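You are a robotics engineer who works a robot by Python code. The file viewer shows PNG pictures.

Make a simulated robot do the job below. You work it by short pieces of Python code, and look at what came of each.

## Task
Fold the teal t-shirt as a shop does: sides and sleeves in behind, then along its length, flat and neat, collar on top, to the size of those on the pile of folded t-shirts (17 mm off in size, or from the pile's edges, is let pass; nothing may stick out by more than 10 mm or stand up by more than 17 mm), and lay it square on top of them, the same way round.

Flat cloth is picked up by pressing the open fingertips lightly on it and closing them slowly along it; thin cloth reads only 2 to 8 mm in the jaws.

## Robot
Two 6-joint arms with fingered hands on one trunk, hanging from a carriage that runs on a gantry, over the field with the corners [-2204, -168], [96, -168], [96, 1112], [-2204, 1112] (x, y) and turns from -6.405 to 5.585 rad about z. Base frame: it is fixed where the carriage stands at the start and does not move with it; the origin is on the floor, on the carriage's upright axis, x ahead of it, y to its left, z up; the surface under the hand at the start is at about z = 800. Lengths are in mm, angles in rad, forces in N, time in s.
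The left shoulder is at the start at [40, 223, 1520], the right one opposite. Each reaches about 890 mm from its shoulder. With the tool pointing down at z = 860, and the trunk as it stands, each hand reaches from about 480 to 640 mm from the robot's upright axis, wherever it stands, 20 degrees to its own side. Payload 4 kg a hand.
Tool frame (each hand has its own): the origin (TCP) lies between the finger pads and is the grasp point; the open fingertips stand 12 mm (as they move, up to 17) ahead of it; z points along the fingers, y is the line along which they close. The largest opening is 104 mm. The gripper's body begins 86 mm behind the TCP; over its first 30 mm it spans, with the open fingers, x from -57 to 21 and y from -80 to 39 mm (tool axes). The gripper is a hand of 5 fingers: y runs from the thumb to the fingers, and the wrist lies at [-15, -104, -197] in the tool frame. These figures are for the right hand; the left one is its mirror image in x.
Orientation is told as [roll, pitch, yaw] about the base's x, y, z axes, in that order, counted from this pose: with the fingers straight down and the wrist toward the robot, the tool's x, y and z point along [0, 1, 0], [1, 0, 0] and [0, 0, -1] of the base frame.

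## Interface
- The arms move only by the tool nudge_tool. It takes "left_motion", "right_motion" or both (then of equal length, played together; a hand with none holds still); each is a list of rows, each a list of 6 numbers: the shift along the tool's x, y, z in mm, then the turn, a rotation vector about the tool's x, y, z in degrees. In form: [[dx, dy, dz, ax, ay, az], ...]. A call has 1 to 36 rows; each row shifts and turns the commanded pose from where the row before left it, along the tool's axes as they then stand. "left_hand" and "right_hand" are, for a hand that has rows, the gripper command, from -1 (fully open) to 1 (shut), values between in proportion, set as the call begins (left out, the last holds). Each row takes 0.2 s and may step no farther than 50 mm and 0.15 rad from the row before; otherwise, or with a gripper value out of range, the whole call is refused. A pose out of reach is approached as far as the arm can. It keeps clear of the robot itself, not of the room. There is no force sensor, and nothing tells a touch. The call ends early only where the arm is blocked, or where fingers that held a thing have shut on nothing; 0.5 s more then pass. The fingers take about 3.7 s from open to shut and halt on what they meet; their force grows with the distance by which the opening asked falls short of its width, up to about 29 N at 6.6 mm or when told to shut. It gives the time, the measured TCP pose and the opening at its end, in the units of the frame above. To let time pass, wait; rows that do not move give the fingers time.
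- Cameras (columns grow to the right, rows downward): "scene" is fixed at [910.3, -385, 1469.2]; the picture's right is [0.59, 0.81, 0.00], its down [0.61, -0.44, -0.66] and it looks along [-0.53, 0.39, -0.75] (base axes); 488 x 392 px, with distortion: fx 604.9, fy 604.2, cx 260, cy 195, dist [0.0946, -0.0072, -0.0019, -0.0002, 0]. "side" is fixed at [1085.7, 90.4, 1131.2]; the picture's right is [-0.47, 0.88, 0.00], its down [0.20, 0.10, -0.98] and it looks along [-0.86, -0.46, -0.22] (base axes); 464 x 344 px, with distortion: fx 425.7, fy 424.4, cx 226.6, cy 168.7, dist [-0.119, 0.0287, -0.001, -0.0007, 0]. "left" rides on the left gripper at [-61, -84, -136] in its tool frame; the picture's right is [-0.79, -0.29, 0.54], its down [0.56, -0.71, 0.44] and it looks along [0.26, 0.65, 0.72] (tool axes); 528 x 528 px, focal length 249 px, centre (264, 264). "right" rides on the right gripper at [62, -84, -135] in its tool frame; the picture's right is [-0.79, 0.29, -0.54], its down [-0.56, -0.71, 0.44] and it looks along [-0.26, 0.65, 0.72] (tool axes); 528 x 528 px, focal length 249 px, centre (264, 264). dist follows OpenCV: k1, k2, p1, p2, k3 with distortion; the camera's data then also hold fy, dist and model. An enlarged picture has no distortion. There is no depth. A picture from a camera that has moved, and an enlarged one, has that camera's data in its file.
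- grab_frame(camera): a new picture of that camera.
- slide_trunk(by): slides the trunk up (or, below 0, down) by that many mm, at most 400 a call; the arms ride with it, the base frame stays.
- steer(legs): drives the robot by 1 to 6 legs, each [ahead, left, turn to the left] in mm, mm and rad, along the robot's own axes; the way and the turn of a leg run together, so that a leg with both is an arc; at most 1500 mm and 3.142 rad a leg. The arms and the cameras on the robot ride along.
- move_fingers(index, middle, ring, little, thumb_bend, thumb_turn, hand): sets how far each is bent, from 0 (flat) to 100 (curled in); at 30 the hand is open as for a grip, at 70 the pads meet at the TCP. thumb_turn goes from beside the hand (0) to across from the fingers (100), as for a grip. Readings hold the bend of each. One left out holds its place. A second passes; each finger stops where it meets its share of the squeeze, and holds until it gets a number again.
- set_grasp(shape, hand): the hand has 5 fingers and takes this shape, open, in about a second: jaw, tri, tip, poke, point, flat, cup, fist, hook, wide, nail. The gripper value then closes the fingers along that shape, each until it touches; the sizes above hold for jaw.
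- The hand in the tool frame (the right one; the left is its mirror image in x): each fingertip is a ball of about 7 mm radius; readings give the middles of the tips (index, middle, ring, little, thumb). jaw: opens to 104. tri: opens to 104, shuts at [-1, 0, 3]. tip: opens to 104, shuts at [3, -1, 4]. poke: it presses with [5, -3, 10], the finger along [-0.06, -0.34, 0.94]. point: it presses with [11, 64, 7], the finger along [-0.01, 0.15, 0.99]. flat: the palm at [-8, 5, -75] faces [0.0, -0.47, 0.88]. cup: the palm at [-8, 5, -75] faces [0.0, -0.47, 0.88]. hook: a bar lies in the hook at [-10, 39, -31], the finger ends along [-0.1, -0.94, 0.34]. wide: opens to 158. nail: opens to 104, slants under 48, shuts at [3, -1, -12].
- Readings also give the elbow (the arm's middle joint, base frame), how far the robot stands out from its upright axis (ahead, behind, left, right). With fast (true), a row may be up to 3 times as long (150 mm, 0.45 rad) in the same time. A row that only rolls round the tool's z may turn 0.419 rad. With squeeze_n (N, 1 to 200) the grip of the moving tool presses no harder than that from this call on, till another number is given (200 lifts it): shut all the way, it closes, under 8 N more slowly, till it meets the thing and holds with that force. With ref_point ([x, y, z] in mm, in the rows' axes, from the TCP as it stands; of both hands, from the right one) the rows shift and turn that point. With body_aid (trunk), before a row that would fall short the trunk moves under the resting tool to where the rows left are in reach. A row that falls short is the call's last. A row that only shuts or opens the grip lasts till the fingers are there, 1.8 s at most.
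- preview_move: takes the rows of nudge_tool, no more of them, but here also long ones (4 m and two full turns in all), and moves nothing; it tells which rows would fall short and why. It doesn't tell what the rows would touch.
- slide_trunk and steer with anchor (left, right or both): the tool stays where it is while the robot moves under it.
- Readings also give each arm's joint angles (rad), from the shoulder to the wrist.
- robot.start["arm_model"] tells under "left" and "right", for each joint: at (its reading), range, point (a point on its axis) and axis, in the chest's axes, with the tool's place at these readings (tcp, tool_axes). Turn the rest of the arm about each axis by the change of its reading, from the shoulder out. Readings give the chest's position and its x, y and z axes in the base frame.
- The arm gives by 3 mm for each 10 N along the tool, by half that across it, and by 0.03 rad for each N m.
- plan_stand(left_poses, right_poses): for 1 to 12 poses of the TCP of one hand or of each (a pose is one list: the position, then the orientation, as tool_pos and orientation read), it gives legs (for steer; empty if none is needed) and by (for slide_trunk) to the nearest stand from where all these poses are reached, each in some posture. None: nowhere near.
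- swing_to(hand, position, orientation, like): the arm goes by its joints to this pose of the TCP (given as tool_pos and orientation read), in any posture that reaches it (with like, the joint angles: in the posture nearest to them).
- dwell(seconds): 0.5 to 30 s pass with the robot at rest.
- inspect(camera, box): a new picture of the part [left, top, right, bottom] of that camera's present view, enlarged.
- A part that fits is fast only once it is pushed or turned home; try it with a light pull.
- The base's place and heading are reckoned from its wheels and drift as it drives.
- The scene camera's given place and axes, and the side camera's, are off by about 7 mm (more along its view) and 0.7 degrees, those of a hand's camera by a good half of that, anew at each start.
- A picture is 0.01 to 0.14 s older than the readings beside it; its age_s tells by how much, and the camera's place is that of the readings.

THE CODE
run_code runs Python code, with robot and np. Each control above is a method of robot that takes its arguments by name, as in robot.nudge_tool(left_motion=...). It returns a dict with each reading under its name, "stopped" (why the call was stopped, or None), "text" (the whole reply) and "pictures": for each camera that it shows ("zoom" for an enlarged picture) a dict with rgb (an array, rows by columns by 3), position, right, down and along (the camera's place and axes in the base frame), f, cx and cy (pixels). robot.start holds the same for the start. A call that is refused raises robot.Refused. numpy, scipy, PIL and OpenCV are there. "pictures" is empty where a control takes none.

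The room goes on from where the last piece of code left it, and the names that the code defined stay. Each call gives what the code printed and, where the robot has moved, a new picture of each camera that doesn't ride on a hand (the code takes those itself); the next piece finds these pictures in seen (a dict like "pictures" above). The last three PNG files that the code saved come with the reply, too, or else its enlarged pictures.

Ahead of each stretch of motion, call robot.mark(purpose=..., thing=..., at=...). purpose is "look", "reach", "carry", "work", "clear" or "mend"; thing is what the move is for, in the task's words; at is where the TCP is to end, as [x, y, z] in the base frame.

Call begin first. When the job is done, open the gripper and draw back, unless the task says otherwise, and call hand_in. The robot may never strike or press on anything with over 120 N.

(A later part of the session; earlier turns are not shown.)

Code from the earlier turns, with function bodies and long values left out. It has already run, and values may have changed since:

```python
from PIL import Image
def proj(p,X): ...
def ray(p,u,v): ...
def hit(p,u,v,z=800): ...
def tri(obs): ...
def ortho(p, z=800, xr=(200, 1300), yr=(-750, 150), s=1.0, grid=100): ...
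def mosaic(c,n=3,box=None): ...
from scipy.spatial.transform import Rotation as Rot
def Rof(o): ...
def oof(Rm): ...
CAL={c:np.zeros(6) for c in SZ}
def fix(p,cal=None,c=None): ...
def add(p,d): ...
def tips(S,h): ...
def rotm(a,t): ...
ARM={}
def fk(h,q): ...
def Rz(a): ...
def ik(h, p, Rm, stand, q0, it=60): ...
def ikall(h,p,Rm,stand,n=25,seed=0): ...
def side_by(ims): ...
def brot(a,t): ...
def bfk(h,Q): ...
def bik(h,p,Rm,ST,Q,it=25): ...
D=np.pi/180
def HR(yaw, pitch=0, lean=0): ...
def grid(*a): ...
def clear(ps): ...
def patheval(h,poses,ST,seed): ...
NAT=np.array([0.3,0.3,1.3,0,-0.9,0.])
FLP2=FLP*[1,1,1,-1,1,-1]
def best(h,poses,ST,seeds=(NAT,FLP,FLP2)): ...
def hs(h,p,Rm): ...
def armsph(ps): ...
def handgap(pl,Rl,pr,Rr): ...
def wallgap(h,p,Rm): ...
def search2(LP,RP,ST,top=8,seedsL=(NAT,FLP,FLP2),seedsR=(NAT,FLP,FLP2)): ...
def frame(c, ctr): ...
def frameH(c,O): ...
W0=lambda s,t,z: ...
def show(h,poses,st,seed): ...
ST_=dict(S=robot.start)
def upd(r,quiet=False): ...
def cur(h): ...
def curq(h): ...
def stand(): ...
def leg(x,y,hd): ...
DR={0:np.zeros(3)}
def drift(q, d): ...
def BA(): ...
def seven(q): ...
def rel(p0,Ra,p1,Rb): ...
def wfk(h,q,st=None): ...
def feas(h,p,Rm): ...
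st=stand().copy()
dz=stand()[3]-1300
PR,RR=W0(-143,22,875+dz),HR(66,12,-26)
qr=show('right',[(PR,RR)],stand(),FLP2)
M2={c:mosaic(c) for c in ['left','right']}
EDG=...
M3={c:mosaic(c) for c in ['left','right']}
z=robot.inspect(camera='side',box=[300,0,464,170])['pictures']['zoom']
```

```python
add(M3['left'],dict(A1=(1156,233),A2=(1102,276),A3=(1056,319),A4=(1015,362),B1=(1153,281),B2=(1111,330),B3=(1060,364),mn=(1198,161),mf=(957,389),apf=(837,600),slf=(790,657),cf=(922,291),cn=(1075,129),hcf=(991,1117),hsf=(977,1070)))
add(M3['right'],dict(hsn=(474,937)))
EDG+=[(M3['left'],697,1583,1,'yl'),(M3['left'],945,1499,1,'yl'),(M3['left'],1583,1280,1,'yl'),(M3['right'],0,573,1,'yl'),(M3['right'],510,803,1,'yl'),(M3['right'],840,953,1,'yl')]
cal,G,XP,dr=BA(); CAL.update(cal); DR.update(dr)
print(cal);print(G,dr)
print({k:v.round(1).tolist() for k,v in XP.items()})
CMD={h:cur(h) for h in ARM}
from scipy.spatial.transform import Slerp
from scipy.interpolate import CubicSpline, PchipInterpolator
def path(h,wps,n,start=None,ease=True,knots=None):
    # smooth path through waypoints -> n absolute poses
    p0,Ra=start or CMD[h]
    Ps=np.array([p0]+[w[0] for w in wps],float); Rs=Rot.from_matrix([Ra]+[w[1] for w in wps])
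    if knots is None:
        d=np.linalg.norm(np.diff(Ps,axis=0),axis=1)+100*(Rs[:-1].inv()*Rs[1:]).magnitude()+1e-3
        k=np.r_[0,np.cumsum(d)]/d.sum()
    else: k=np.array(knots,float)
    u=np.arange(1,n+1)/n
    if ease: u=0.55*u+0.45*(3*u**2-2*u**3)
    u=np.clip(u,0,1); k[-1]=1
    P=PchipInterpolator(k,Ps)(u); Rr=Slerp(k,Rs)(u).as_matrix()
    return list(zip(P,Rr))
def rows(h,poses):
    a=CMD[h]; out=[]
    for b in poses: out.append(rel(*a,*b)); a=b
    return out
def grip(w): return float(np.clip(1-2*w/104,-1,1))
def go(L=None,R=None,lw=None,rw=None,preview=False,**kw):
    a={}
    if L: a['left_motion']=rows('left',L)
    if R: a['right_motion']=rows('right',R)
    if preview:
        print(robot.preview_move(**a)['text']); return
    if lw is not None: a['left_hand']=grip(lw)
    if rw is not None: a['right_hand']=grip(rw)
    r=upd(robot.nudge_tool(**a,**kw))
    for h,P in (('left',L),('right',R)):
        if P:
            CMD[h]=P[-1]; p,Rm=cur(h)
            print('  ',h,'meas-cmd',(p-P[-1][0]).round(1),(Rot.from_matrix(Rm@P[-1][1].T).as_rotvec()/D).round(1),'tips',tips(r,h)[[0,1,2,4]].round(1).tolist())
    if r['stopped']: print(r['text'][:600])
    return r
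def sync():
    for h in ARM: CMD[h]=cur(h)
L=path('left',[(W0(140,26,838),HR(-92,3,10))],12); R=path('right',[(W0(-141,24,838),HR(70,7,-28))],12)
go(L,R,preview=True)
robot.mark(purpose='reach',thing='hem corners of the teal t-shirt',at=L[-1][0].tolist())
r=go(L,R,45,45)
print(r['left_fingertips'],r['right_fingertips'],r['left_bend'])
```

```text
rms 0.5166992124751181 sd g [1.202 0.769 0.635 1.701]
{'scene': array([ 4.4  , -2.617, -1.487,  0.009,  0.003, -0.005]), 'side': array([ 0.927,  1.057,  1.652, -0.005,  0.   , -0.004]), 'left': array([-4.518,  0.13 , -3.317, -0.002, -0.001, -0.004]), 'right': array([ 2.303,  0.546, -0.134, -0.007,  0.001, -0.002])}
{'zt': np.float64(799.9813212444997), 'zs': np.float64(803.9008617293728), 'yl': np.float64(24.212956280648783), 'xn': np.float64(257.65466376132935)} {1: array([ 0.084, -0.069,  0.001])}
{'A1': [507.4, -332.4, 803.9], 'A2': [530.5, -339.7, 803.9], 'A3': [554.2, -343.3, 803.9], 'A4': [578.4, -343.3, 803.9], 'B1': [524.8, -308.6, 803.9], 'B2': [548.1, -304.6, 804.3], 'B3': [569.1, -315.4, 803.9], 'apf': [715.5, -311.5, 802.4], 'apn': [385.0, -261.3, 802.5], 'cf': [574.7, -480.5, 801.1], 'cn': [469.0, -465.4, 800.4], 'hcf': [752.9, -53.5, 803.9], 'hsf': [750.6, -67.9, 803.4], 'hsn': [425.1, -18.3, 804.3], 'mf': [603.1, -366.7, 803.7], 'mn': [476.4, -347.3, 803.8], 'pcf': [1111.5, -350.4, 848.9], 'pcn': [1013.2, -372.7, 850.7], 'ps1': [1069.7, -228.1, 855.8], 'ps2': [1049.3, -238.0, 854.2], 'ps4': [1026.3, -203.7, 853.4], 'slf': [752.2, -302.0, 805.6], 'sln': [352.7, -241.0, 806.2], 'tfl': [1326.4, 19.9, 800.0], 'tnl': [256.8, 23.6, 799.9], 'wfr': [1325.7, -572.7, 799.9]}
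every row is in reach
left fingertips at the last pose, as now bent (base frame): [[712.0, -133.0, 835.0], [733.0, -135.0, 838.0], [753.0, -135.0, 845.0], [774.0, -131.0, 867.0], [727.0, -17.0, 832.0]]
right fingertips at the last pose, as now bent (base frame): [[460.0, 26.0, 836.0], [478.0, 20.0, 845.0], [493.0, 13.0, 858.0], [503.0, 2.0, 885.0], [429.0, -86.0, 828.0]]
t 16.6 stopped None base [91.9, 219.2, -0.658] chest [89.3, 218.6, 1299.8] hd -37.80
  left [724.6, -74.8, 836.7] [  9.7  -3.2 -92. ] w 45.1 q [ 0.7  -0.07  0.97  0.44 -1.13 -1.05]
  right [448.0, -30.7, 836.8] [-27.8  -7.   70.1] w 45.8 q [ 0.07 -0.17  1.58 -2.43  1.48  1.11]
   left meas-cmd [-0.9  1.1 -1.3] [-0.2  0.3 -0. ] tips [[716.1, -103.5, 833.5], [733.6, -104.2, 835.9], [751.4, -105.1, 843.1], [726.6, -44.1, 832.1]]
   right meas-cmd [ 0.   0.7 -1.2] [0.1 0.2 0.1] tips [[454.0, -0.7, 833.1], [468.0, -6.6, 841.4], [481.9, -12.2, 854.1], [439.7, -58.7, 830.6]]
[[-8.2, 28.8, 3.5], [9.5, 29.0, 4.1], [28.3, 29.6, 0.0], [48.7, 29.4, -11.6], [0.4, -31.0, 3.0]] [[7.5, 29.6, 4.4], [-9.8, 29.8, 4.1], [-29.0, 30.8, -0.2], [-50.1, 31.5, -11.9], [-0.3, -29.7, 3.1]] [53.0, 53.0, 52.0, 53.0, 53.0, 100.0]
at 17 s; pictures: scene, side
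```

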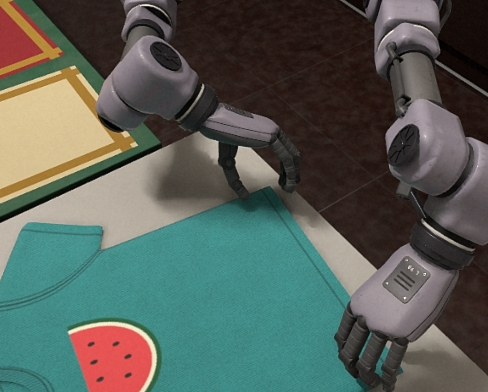

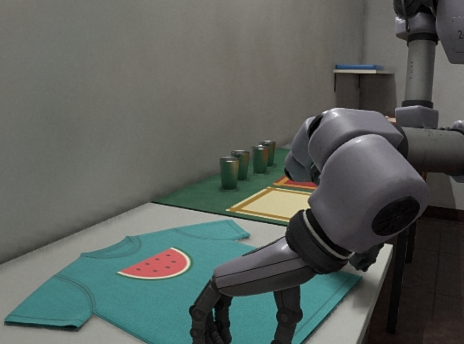

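```python
HC=np.array([590.2,-28.4,0])
def tiptool(h): return np.array(ST_['S'][h+'_fingertips'])
def place(h,Rm,i,X): return np.asarray(X,float)-Rm@tiptool(h)[i]
def zt(h,p,Rm): return (p+tiptool(h)@Rm.T).round(1)
sync()
RL=HR(-92,1.8,9); PL=place('left',RL,4,W0(141,5,809.8))
RR=HR(70,4.7,-28); PR=place('right',RR,0,W0(-141,5,809.8))
print(zt('left',PL,RL)); print(zt('right',PR,RR))
L=path('left',[(PL+[0,0,10],RL),(PL,RL)],7); R=path('right',[(PR+[0,0,10],RR),(PR,RR)],7)
go(L,R,preview=True)
r=go(L,R)
print(r['left_fingertips'],r['right_fingertips'])
def hand_pics(names=('left','right'),box={'left':[200,200,400,400],'right':[128,200,328,400]}):
    return [Image.fromarray(robot.inspect(camera=c,box=box[c])['pictures']['zoom']['rgb']).resize((800,800),Image.BICUBIC) for c in names]
side_by(hand_pics()).save('a.png')
```

```text
[[ 718.3 -114.2  809.8]
 [ 735.9 -114.9  812. ]
 [ 753.8 -115.9  819. ]
 [ 772.1 -115.9  833.7]
 [ 728.8  -54.7  809.8]]
[[450.1 -12.  809.8]
 [464.1 -17.6 818.2]
 [478.1 -22.8 831. ]
 [490.2 -28.2 851.2]
 [435.6 -70.1 809.7]]
every row is in reach
left fingertips at the last pose, as now bent (base frame): [[719.0, -115.0, 810.0], [737.0, -116.0, 813.0], [754.0, -117.0, 819.0], [772.0, -117.0, 835.0], [729.0, -55.0, 810.0]]
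right fingertips at the last pose, as now bent (base frame): [[450.0, -12.0, 810.0], [464.0, -18.0, 819.0], [478.0, -24.0, 831.0], [490.0, -29.0, 852.0], [435.0, -71.0, 810.0]]
t 18.4 stopped None base [91.9, 219.2, -0.658] chest [89.4, 218.6, 1299.8] hd -37.80
  left [727.0, -86.2, 814.6] [  9.   -1.6 -91.9] w 45.1 q [ 0.78 -0.08  0.75  0.43 -1.03 -1.08]
  right [444.0, -41.9, 815.5] [-28.3  -4.9  70. ] w 45.8 q [ 0.06 -0.14  1.53 -2.44  1.42  1.06]
   left meas-cmd [ 0.1 -0.7  0.9] [ 0.2 -0.   0.1] tips [[718.5, -114.9, 810.7], [736.1, -115.6, 812.8], [754.0, -116.6, 819.9], [728.9, -55.3, 810.8]]
   right meas-cmd [-0.1 -0.   0.7] [ 0.1 -0.3 -0. ] tips [[450.1, -12.0, 810.6], [464.1, -17.7, 819.1], [478.0, -22.9, 832.0], [435.6, -71.2, 811.0]]
[[-8.2, 28.8, 3.5], [9.5, 29.0, 4.1], [28.3, 29.6, 0.0], [48.7, 29.4, -11.6], [0.4, -31.0, 3.0]] [[7.5, 29.6, 4.4], [-9.8, 29.8, 4.1], [-29.0, 30.8, -0.2], [-50.1, 31.5, -11.9], [-0.9, -30.7, 2.7]]
at 18 s; pictures: scene, side, a.png
```

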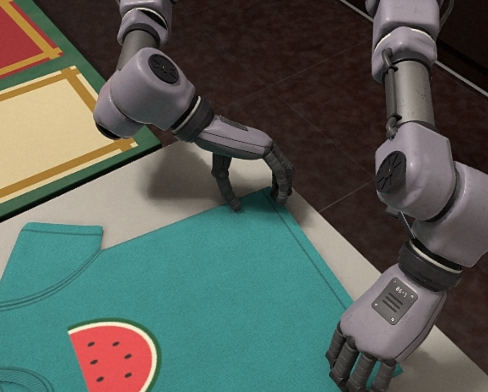

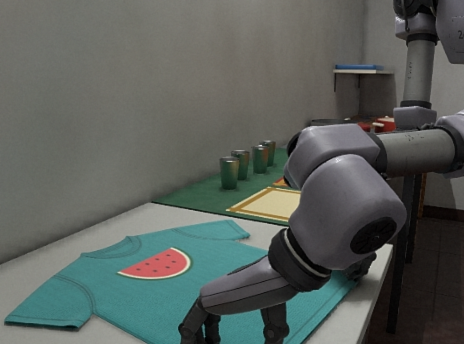

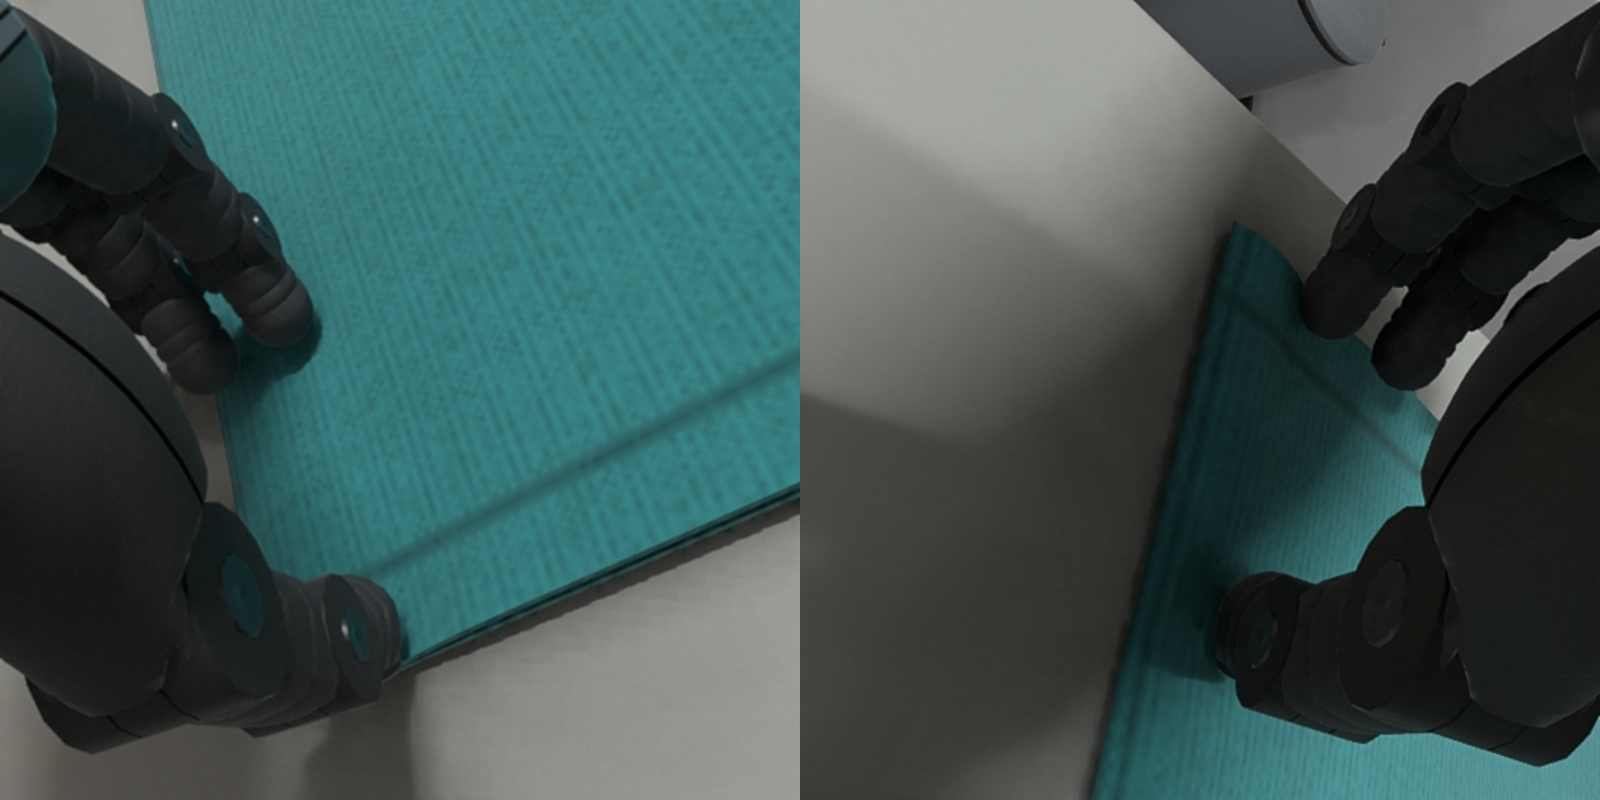

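```python
def shift(h,d,n=2): return path(h,[(CMD[h][0]+np.array(d,float),CMD[h][1])],n)
r=go(shift('left',[0,0,-2.5],1),shift('right',[0,0,-1.3],1))
print(r['left_fingertips'],r['right_fingertips'])
robot.mark(purpose='work',thing='pinch the hem corners of the teal t-shirt',at=CMD['left'][0].tolist())
r=go(shift('left',[0,0,0],10),shift('right',[0,0,0],10),0,0)
print(r['left_fingertips'],r['right_fingertips'])
side_by(hand_pics()).save('a.png')
```

```text
t 19.0 stopped None base [91.9, 219.2, -0.658] chest [89.6, 218.4, 1299.9] hd -37.80
  left [727.8, -86.8, 813.7] [  9.   -1.5 -91.9] w 45.4 q [ 0.79 -0.08  0.74  0.43 -1.02 -1.08]
  right [444.3, -42.3, 815.6] [-28.3  -4.8  69.9] w 43.8 q [ 0.06 -0.14  1.53 -2.44  1.42  1.06]
   left meas-cmd [ 0.9 -1.3  2.5] [ 0.3 -0.   0.1] tips [[719.3, -115.4, 809.7], [736.9, -116.2, 811.9], [754.8, -117.2, 818.9], [729.7, -55.9, 810.0]]
   right meas-cmd [ 0.2 -0.4  2.1] [ 0.  -0.3 -0.1] tips [[450.4, -12.5, 810.7], [464.4, -18.1, 819.1], [478.3, -23.3, 832.1], [435.8, -71.6, 811.1]]
[[-8.2, 28.8, 3.5], [9.5, 29.0, 4.1], [28.3, 29.6, 0.0], [48.7, 29.4, -11.6], [0.4, -31.0, 3.0]] [[7.5, 29.6, 4.4], [-9.8, 29.8, 4.1], [-29.0, 30.8, -0.2], [-50.1, 31.5, -11.9], [-0.9, -30.7, 2.7]]
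t 23.3 stopped None base [91.9, 219.2, -0.658] chest [89.9, 218.4, 1299.8] hd -37.80
  left [728.6, -87.4, 814.9] [  9.1  -1.7 -91.9] w 0.0 q [ 0.79 -0.08  0.74  0.44 -1.02 -1.09]
  right [445.1, -42.7, 815.7] [-28.4  -4.6  69.9] w 0.0 q [ 0.06 -0.14  1.53 -2.44  1.42  1.06]
   left meas-cmd [ 1.7 -1.9  3.7] [ 0.1 -0.1  0.1] tips [[723.7, -96.3, 809.8], [739.6, -91.6, 811.0], [754.4, -88.2, 817.8], [731.0, -81.1, 810.2]]
   right meas-cmd [ 1.  -0.8  2.2] [-0.3 -0.4 -0.1] tips [[443.3, -37.6, 808.8], [456.8, -42.8, 816.8], [466.7, -52.8, 826.6], [447.1, -49.0, 813.7]]
[[-5.4, 8.9, 4.6], [10.4, 3.7, 5.7], [25.9, 0.0, 1.2], [42.9, 1.2, -11.9], [1.4, -6.5, 4.8]] [[6.4, 3.6, 4.7], [-10.1, 4.0, 4.6], [-26.2, -1.2, 1.6], [-43.2, 0.8, -11.8], [-2.8, -5.4, 3.3]]
at 24 s; pictures: scene, side, a.png
```

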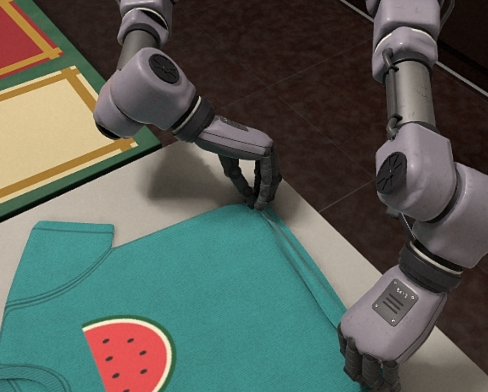

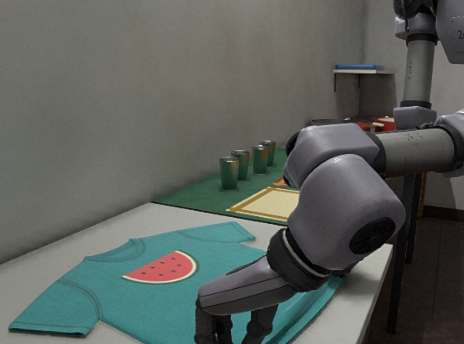

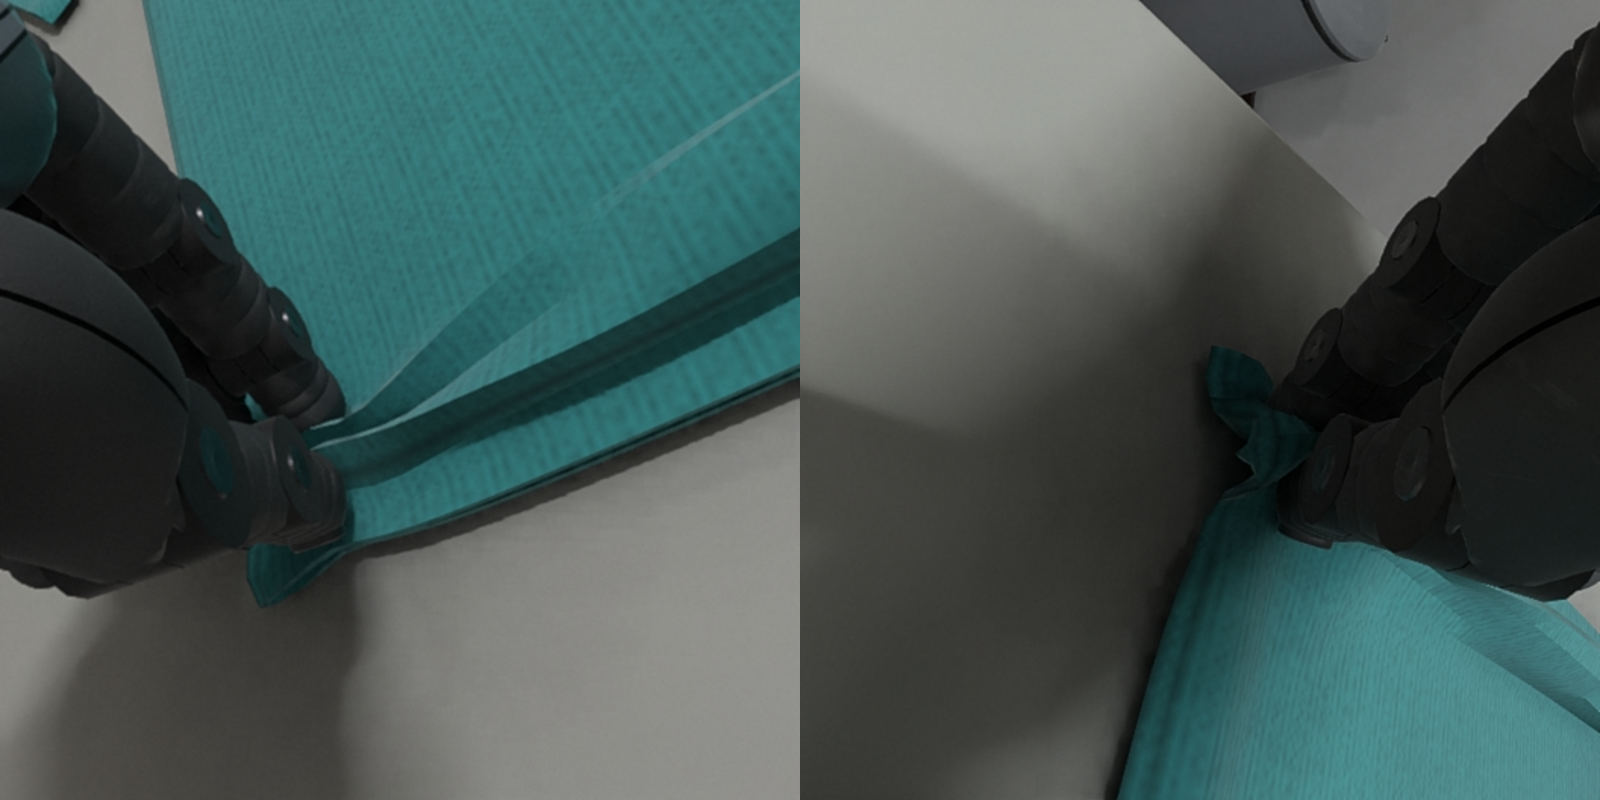

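```python
sync()
robot.mark(purpose='work',thing='turn the teal t-shirt over',at=[727,-85,875])
L=path('left',[(CMD['left'][0]+[0,0,62],HR(-92,3,10))],7); R=path('right',[(CMD['right'][0]+[0,0,62],HR(70,11,-28))],7)
r=go(L,R)
side_by(hand_pics()).save('a.png')
```

```text
t 25.6 stopped None base [91.9, 219.2, -0.658] chest [89.2, 218.5, 1299.8] hd -37.80
  left [726.7, -86.3, 873.4] [ 10.1  -3.1 -92. ] w 0.0 q [ 0.73 -0.09  1.03  0.39 -1.2  -1.  ]
  right [443.6, -42.7, 875.6] [-27.6 -11.   69.9] w 0.0 q [ 0.1  -0.12  1.63 -2.33  1.54  1.2 ]
   left meas-cmd [-1.9  1.1 -3.5] [-0.1 -0.1 -0. ] tips [[721.9, -95.3, 868.4], [737.4, -91.6, 869.9], [752.4, -87.0, 876.7], [729.1, -80.5, 869.5]]
   right meas-cmd [-1.5  0.  -2.1] [ 0.1  0.4 -0. ] tips [[441.3, -37.1, 870.1], [455.4, -41.9, 876.3], [465.0, -54.0, 885.9], [445.7, -48.8, 872.6]]
at 26 s; pictures: scene, side, a.png
```

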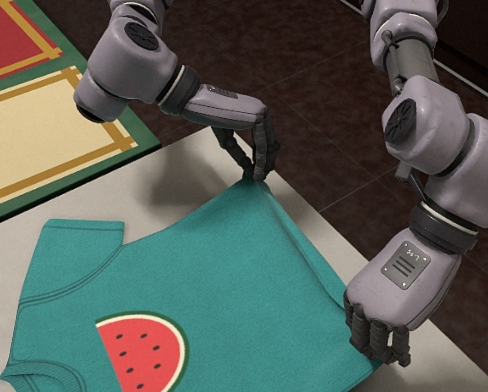

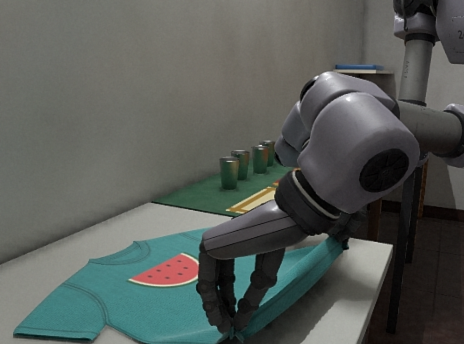

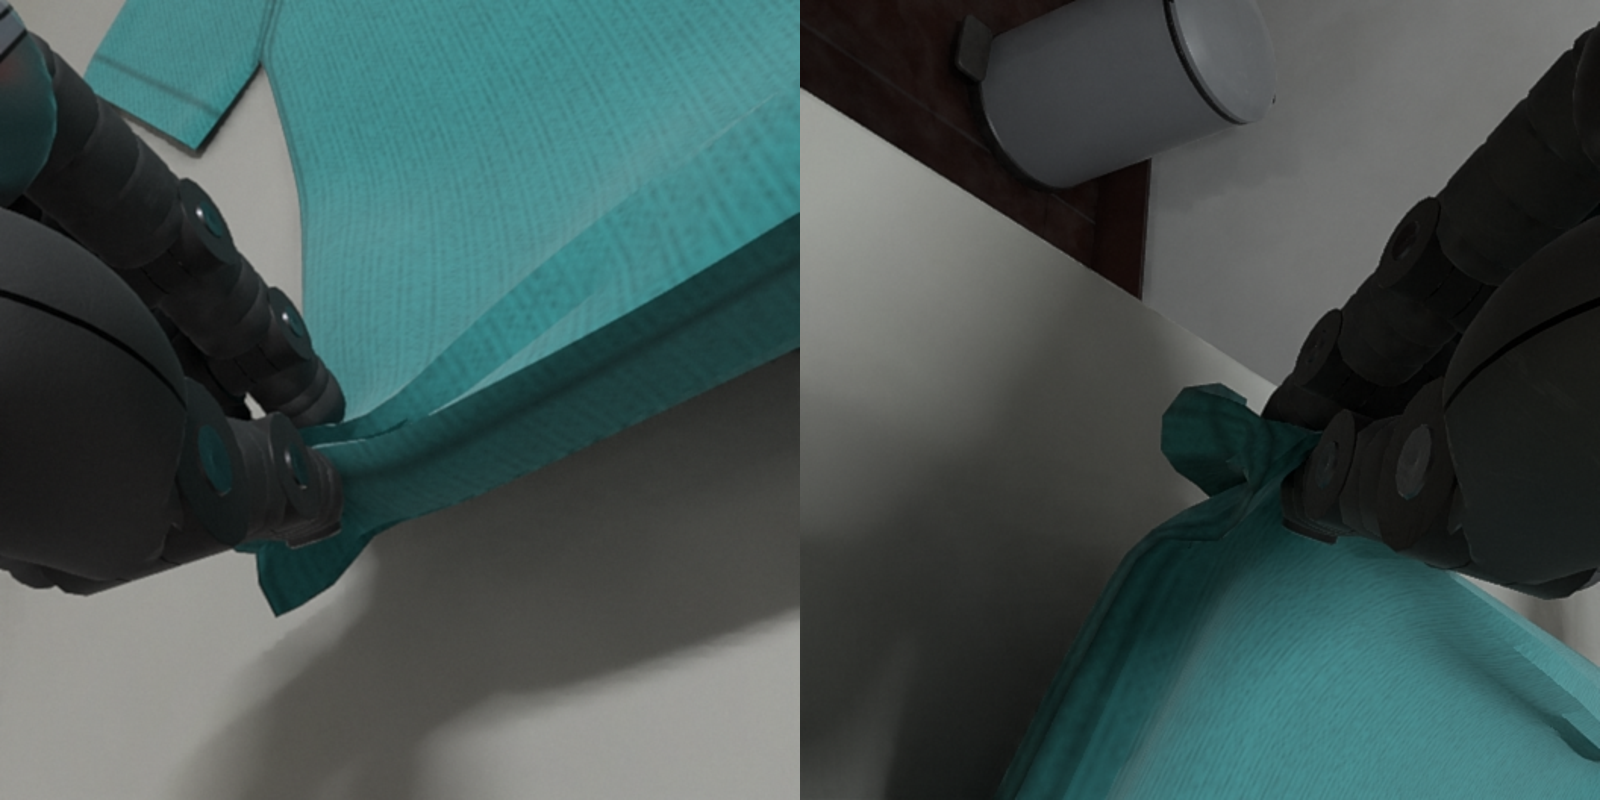

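```python
robot.mark(purpose='work',thing='turn the teal t-shirt over',at=[727,-86,1198])
r=upd(robot.slide_trunk(by=325))
fr=[Image.fromarray(robot.grab_frame(camera=c)['pictures'][c]['rgb']) for c in ['scene','side','left']]
side_by(fr).save('a.png')
robot.mark(purpose='work',thing='turn the teal t-shirt over',at=[730,134,1198])
r=upd(robot.steer(legs=[leg(92,438,-37.8)]))
side_by([Image.fromarray(robot.grab_frame(camera=c)['pictures'][c]['rgb']).resize((800,800)) for c in ['left','right']]).save('b.png')
```

```text
t 30.4 stopped None base [91.9, 219.2, -0.658] chest [89.4, 218.6, 1624.6] hd -37.80
  left [727.1, -86.2, 1197.9] [ 10.1  -3.  -92. ] w 0.0 q [ 0.73 -0.09  1.03  0.39 -1.2  -1.  ]
  right [444.1, -42.2, 1199.4] [-27.6 -11.   69.9] w 0.0 q [ 0.1  -0.12  1.63 -2.33  1.54  1.2 ]
t 32.8 stopped None base [94.8, 439.9, -0.662] chest [91.8, 439.8, 1624.7] hd -37.88
  left [729.0, 134.1, 1198.2] [ 10.1  -3.  -92.1] w 0.0 q [ 0.73 -0.09  1.03  0.39 -1.2  -1.  ]
  right [446.2, 178.4, 1200.4] [-27.6 -11.1  69.8] w 0.0 q [ 0.1  -0.12  1.63 -2.33  1.54  1.2 ]
at 33 s; pictures: scene, side, a.png, b.png
```

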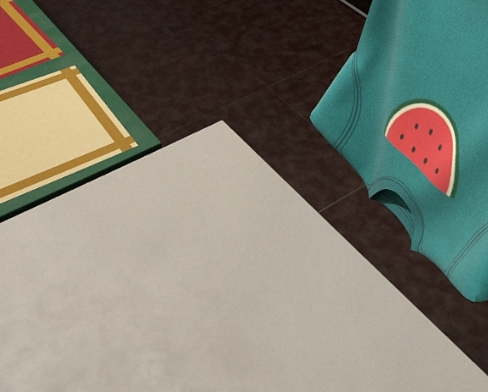

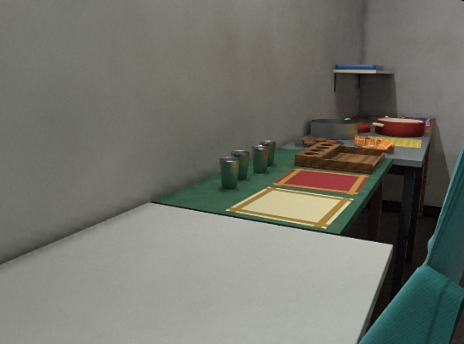

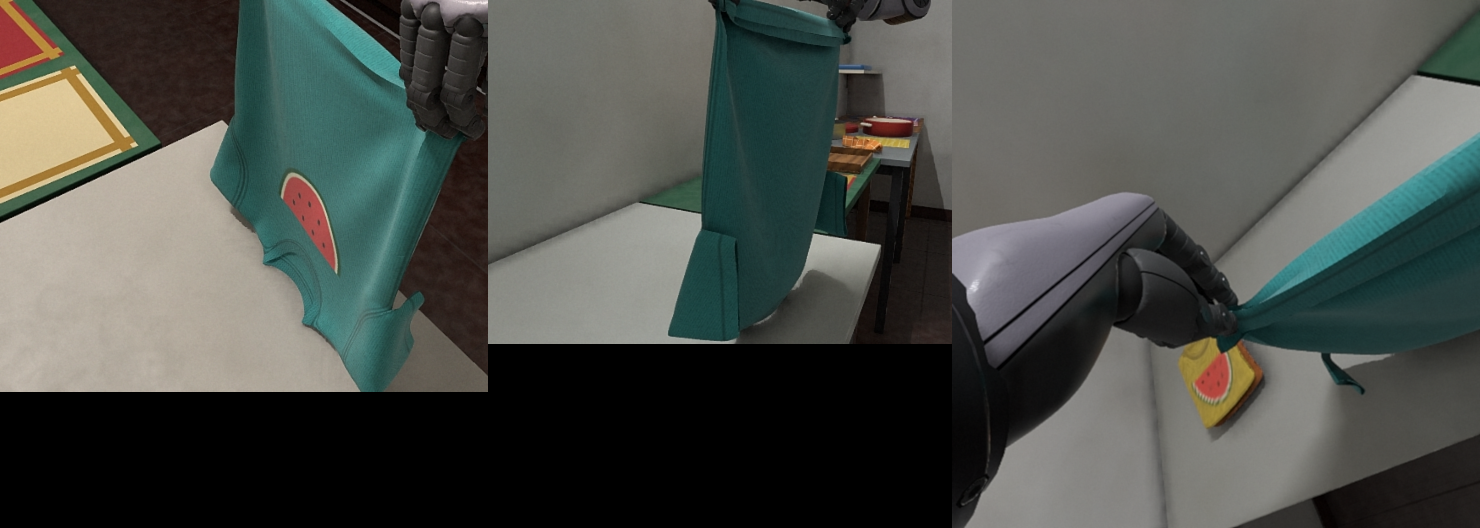

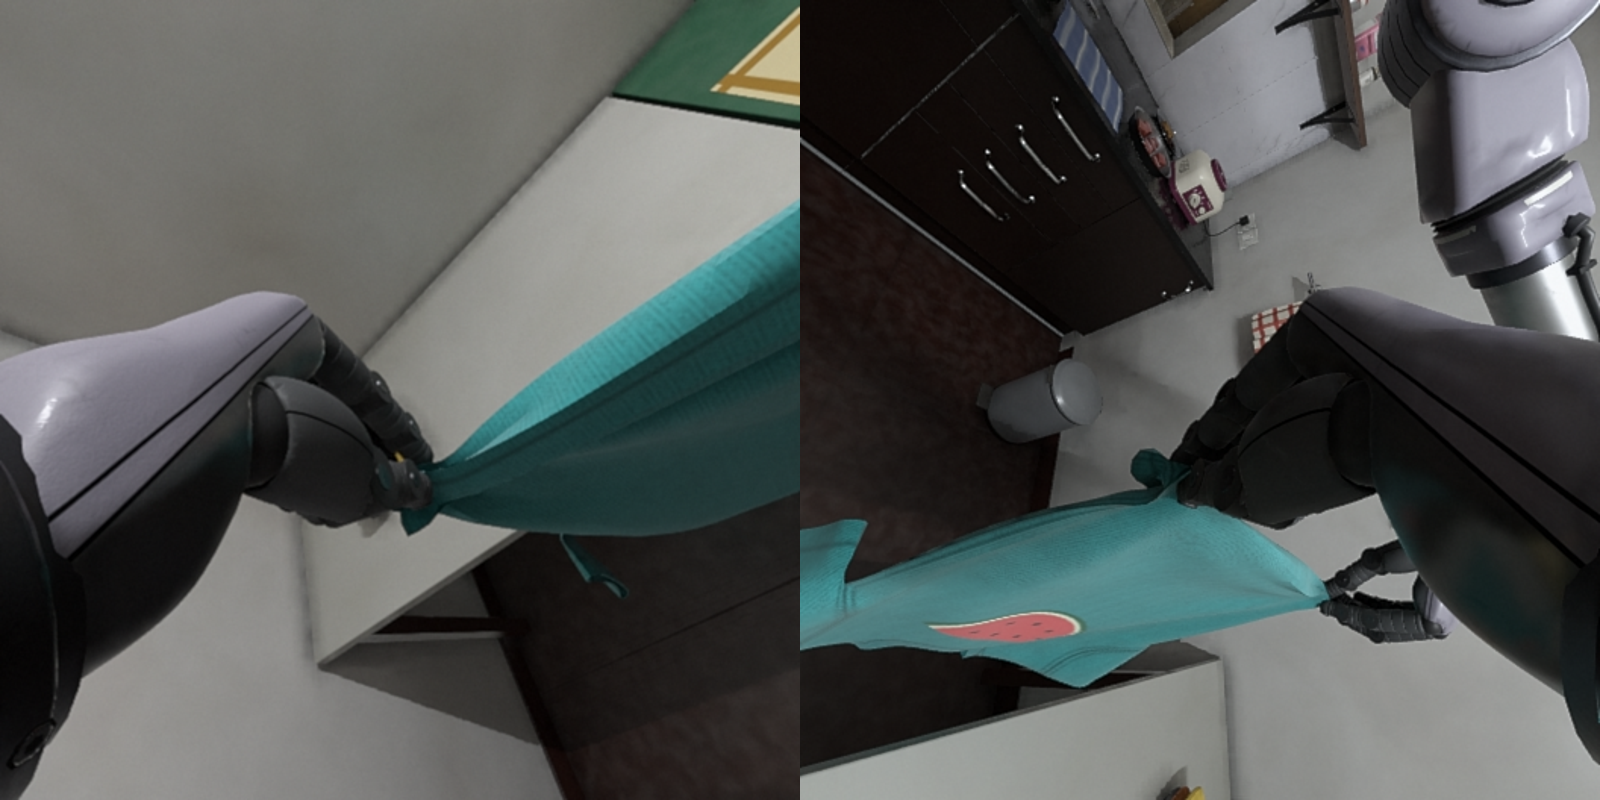

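```python
robot.mark(purpose='work',thing='turn the teal t-shirt over',at=[729,134,898])
r=upd(robot.slide_trunk(by=-300))
fr=[Image.fromarray(robot.grab_frame(camera=c)['pictures'][c]['rgb']) for c in ['scene','side','right']]
side_by(fr).save('a.png')
robot.mark(purpose='work',thing='draw the teal t-shirt face down onto the table',at=[651,-372,898])
r=upd(robot.steer(legs=[leg(14,-66,-37.8)]))
side_by([Image.fromarray(robot.grab_frame(camera=c)['pictures'][c]['rgb']).resize((800,800)) for c in ['left','right']]).save('b.png')
```

```text
t 37.3 stopped None base [94.8, 440.4, -0.662] chest [91.7, 440.3, 1324.3] hd -37.89
  left [729.1, 134.1, 898.5] [ 10.1  -3.1 -92. ] w 0.0 q [ 0.73 -0.09  1.03  0.39 -1.2  -1.  ]
  right [446.4, 179.1, 900.6] [-27.7 -11.1  69.8] w 0.0 q [ 0.1  -0.12  1.63 -2.33  1.54  1.2 ]
t 41.0 stopped None base [19.0, -60.3, -0.658] chest [19.6, -57.3, 1324.6] hd -37.72
  left [657.6, -361.2, 898.1] [ 10.1  -3.1 -91.9] w 0.0 q [ 0.73 -0.09  1.03  0.39 -1.2  -1.  ]
  right [374.9, -317.8, 900.5] [-27.7 -11.   70. ] w 0.0 q [ 0.1  -0.12  1.63 -2.33  1.54  1.2 ]
at 41 s; pictures: scene, side, a.png, b.png
```

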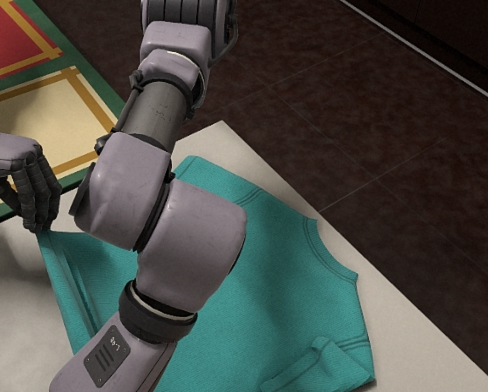

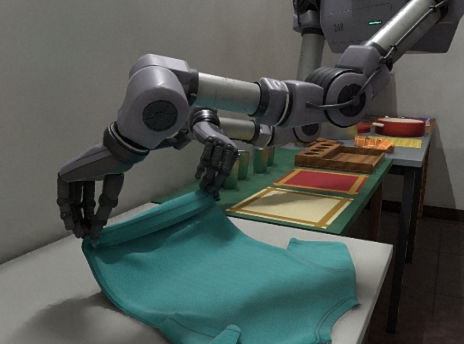

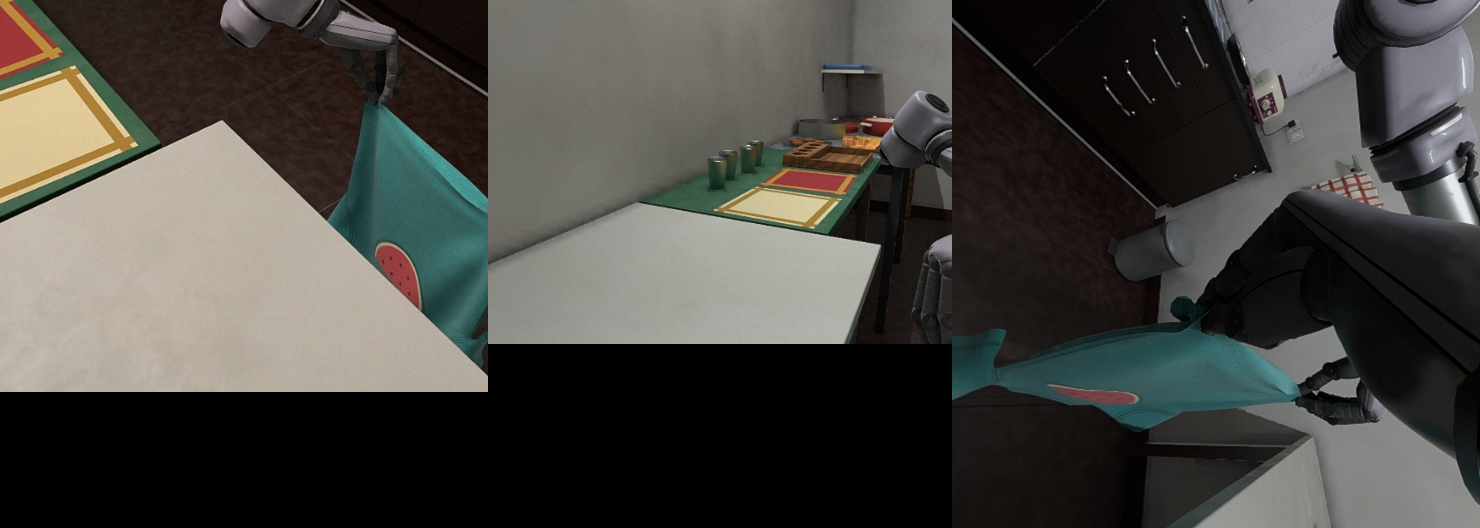

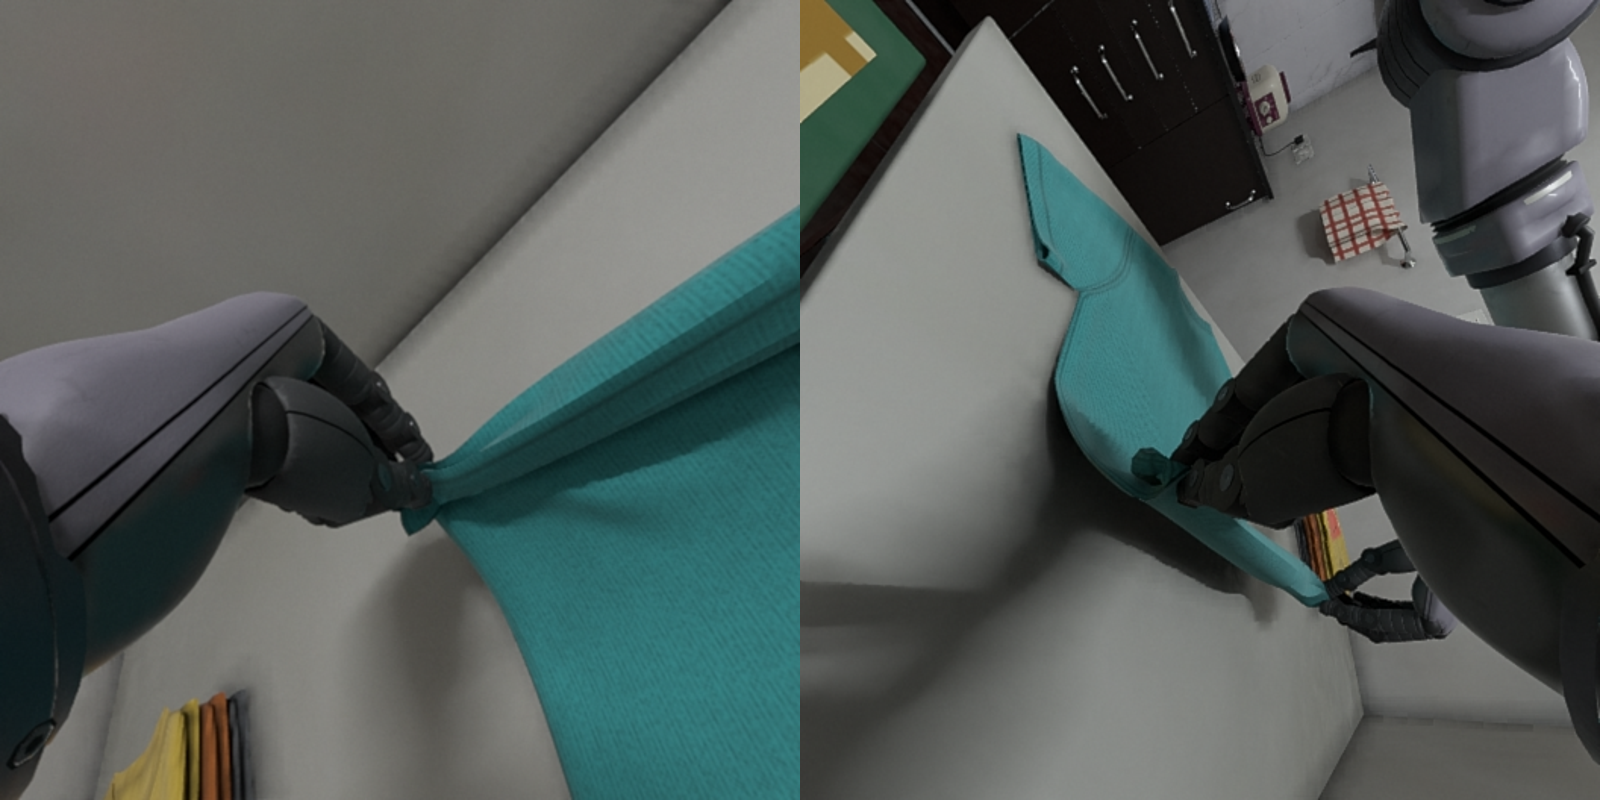

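```python
def look(cams=('scene','side'),z=804,xr=(250,880),yr=(-560,70),s=1.3,n=2,name='a.png'):
    Ms={c:mosaic(c,n) for c in cams}
    side_by([ortho(fix(Ms[c]),z,xr,yr,s,50) for c in cams]).save(name)
    return Ms
Ms=look()
Image.fromarray(Ms['side']['rgb']).save('b.png')
Ms2=look(('left','right'),name='c.png')
```

```text
at 41 s; pictures: a.png, b.png, c.png
```

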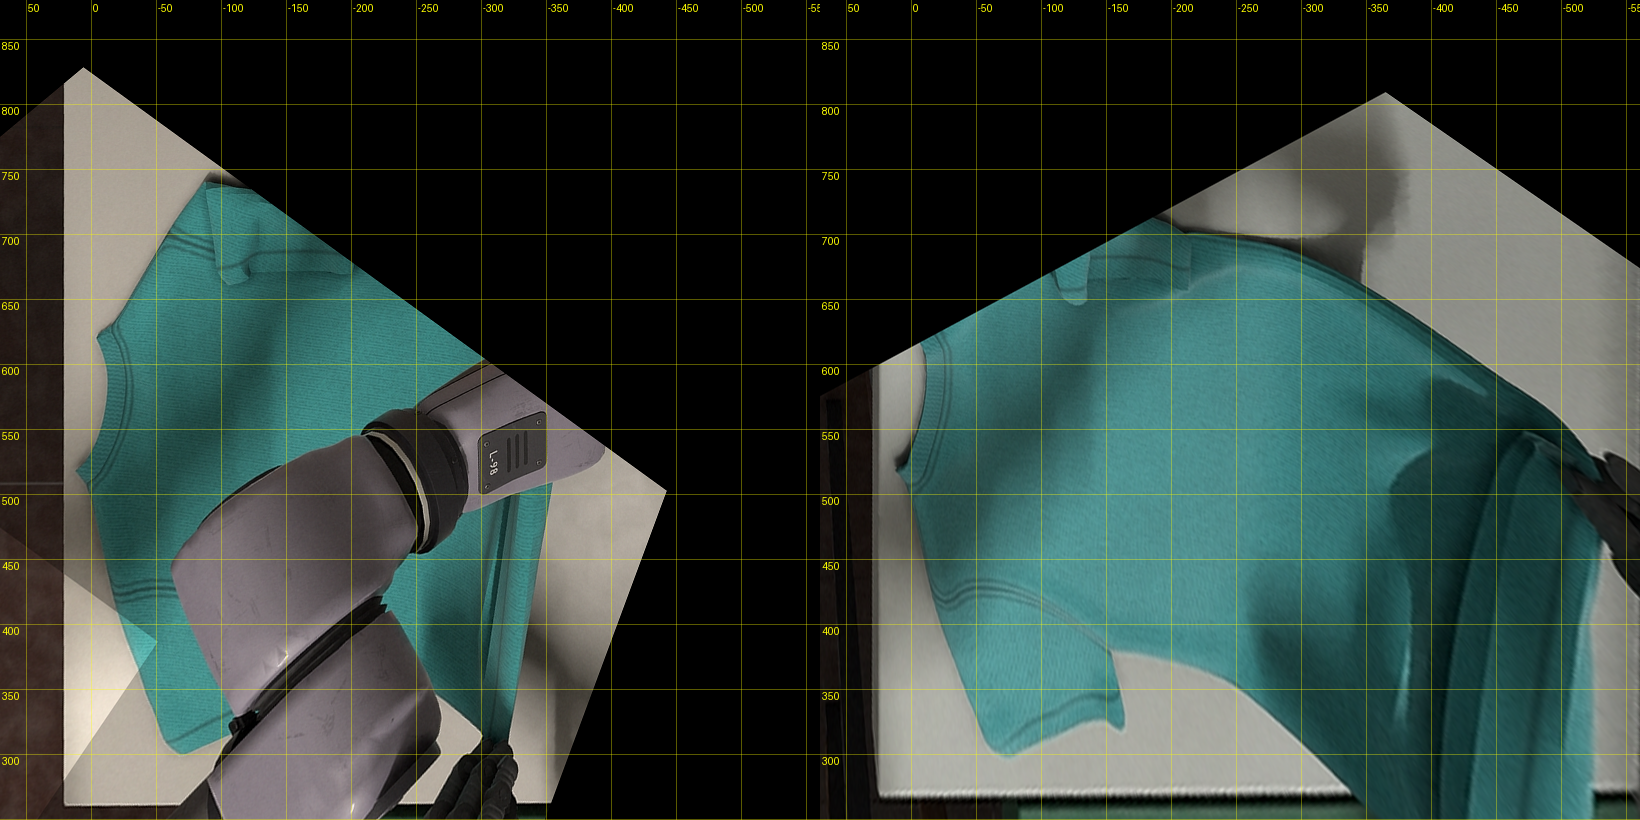

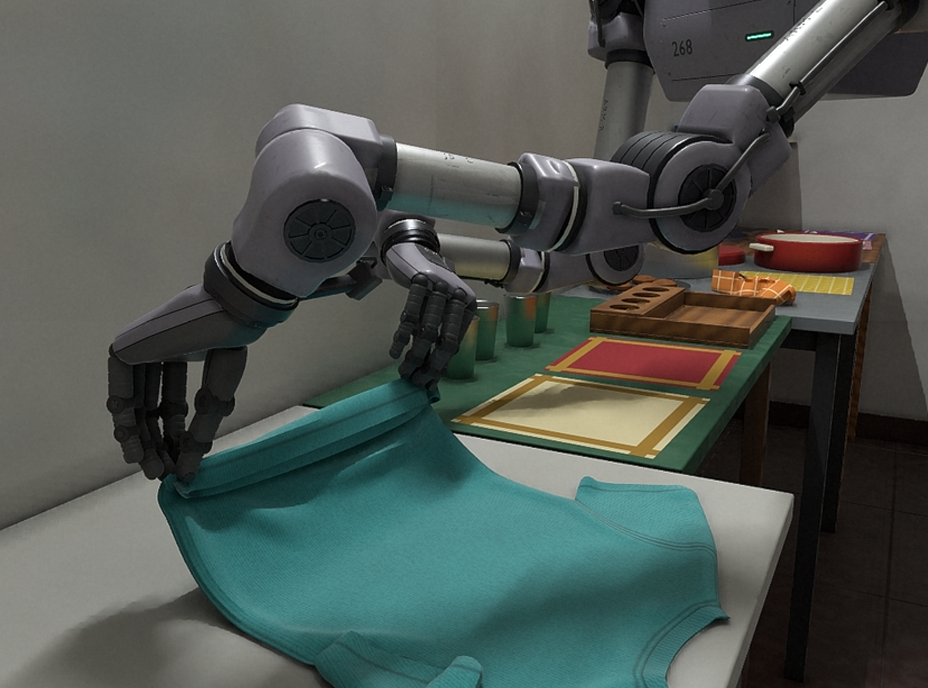

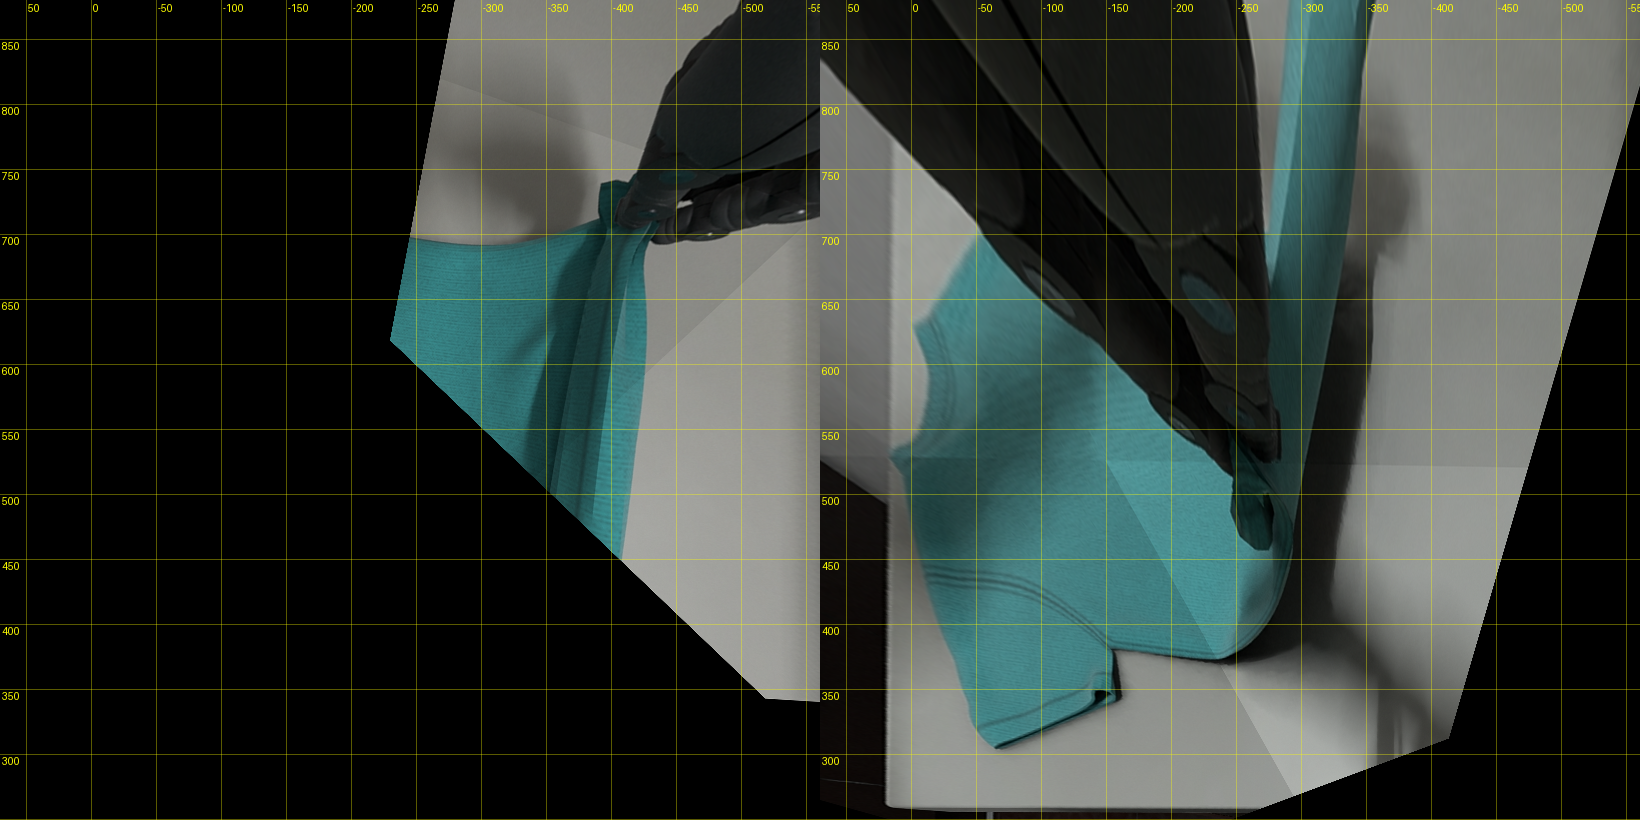

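```python
sync()
U1=np.array([np.cos(81.3*D),np.sin(81.3*D),0])
pl,pr=CMD['left'][0],CMD['right'][0]
def at(p,dt,z): return np.r_[(p+U1*dt)[:2],z]
LW=[(at(pl,-26,858),HR(-95,0,12)),(at(pl,-42,824),HR(-97,-5,14))]
RW=[(at(pr,-26,859),HR(74,14,-28)),(at(pr,-42,824),HR(78,16,-28))]
show('left',LW,stand(),curq('left')); show('right',RW,stand(),curq('right')); print([wallgap('right',*w) for w in RW])
L=path('left',LW,10); R=path('right',RW,10)
go(L,R,preview=True)
```

```text
l [ 654. -387.  858.] q [ 0.84 -0.13  0.71  0.36 -1.02 -1.1 ] err 0.0 marg 0.12 sv 51 cl 141
  l [ 651. -403.  824.] q [ 0.99 -0.17  0.32  0.28 -0.81 -1.14] err 50.6 marg 0.08 sv 9 cl 116
  r [ 371. -344.  859.] q [ 0.16 -0.03  1.4  -2.17  1.49  1.04] err 0.2 marg 0.22 sv 105 cl 49
  r [ 369. -359.  824.] q [ 0.22  0.01  1.19 -2.09  1.49  0.88] err 0.1 marg 0.26 sv 97 cl 20
[np.float64(59.25189930412273), np.float64(30.576437552647917)]
left hand would fall short: row 9, 10 (row 9: the arm is stretched; short by 7.0 mm and 0.017 rad; the last pose is in reach with the trunk moved by -150.0 mm; with body_aid the robot looks for a place from which the rows are in reach)
left fingertips at the last pose, as now bent (base frame): [[646.0, -410.0, 817.0], [662.0, -407.0, 821.0], [677.0, -406.0, 829.0], [690.0, -410.0, 846.0], [654.0, -396.0, 821.0]]
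right fingertips at the last pose, as now bent (base frame): [[366.0, -353.0, 819.0], [381.0, -356.0, 826.0], [391.0, -368.0, 835.0], [399.0, -373.0, 854.0], [372.0, -364.0, 821.0]]
at 41 s; pictures: scene, side
```

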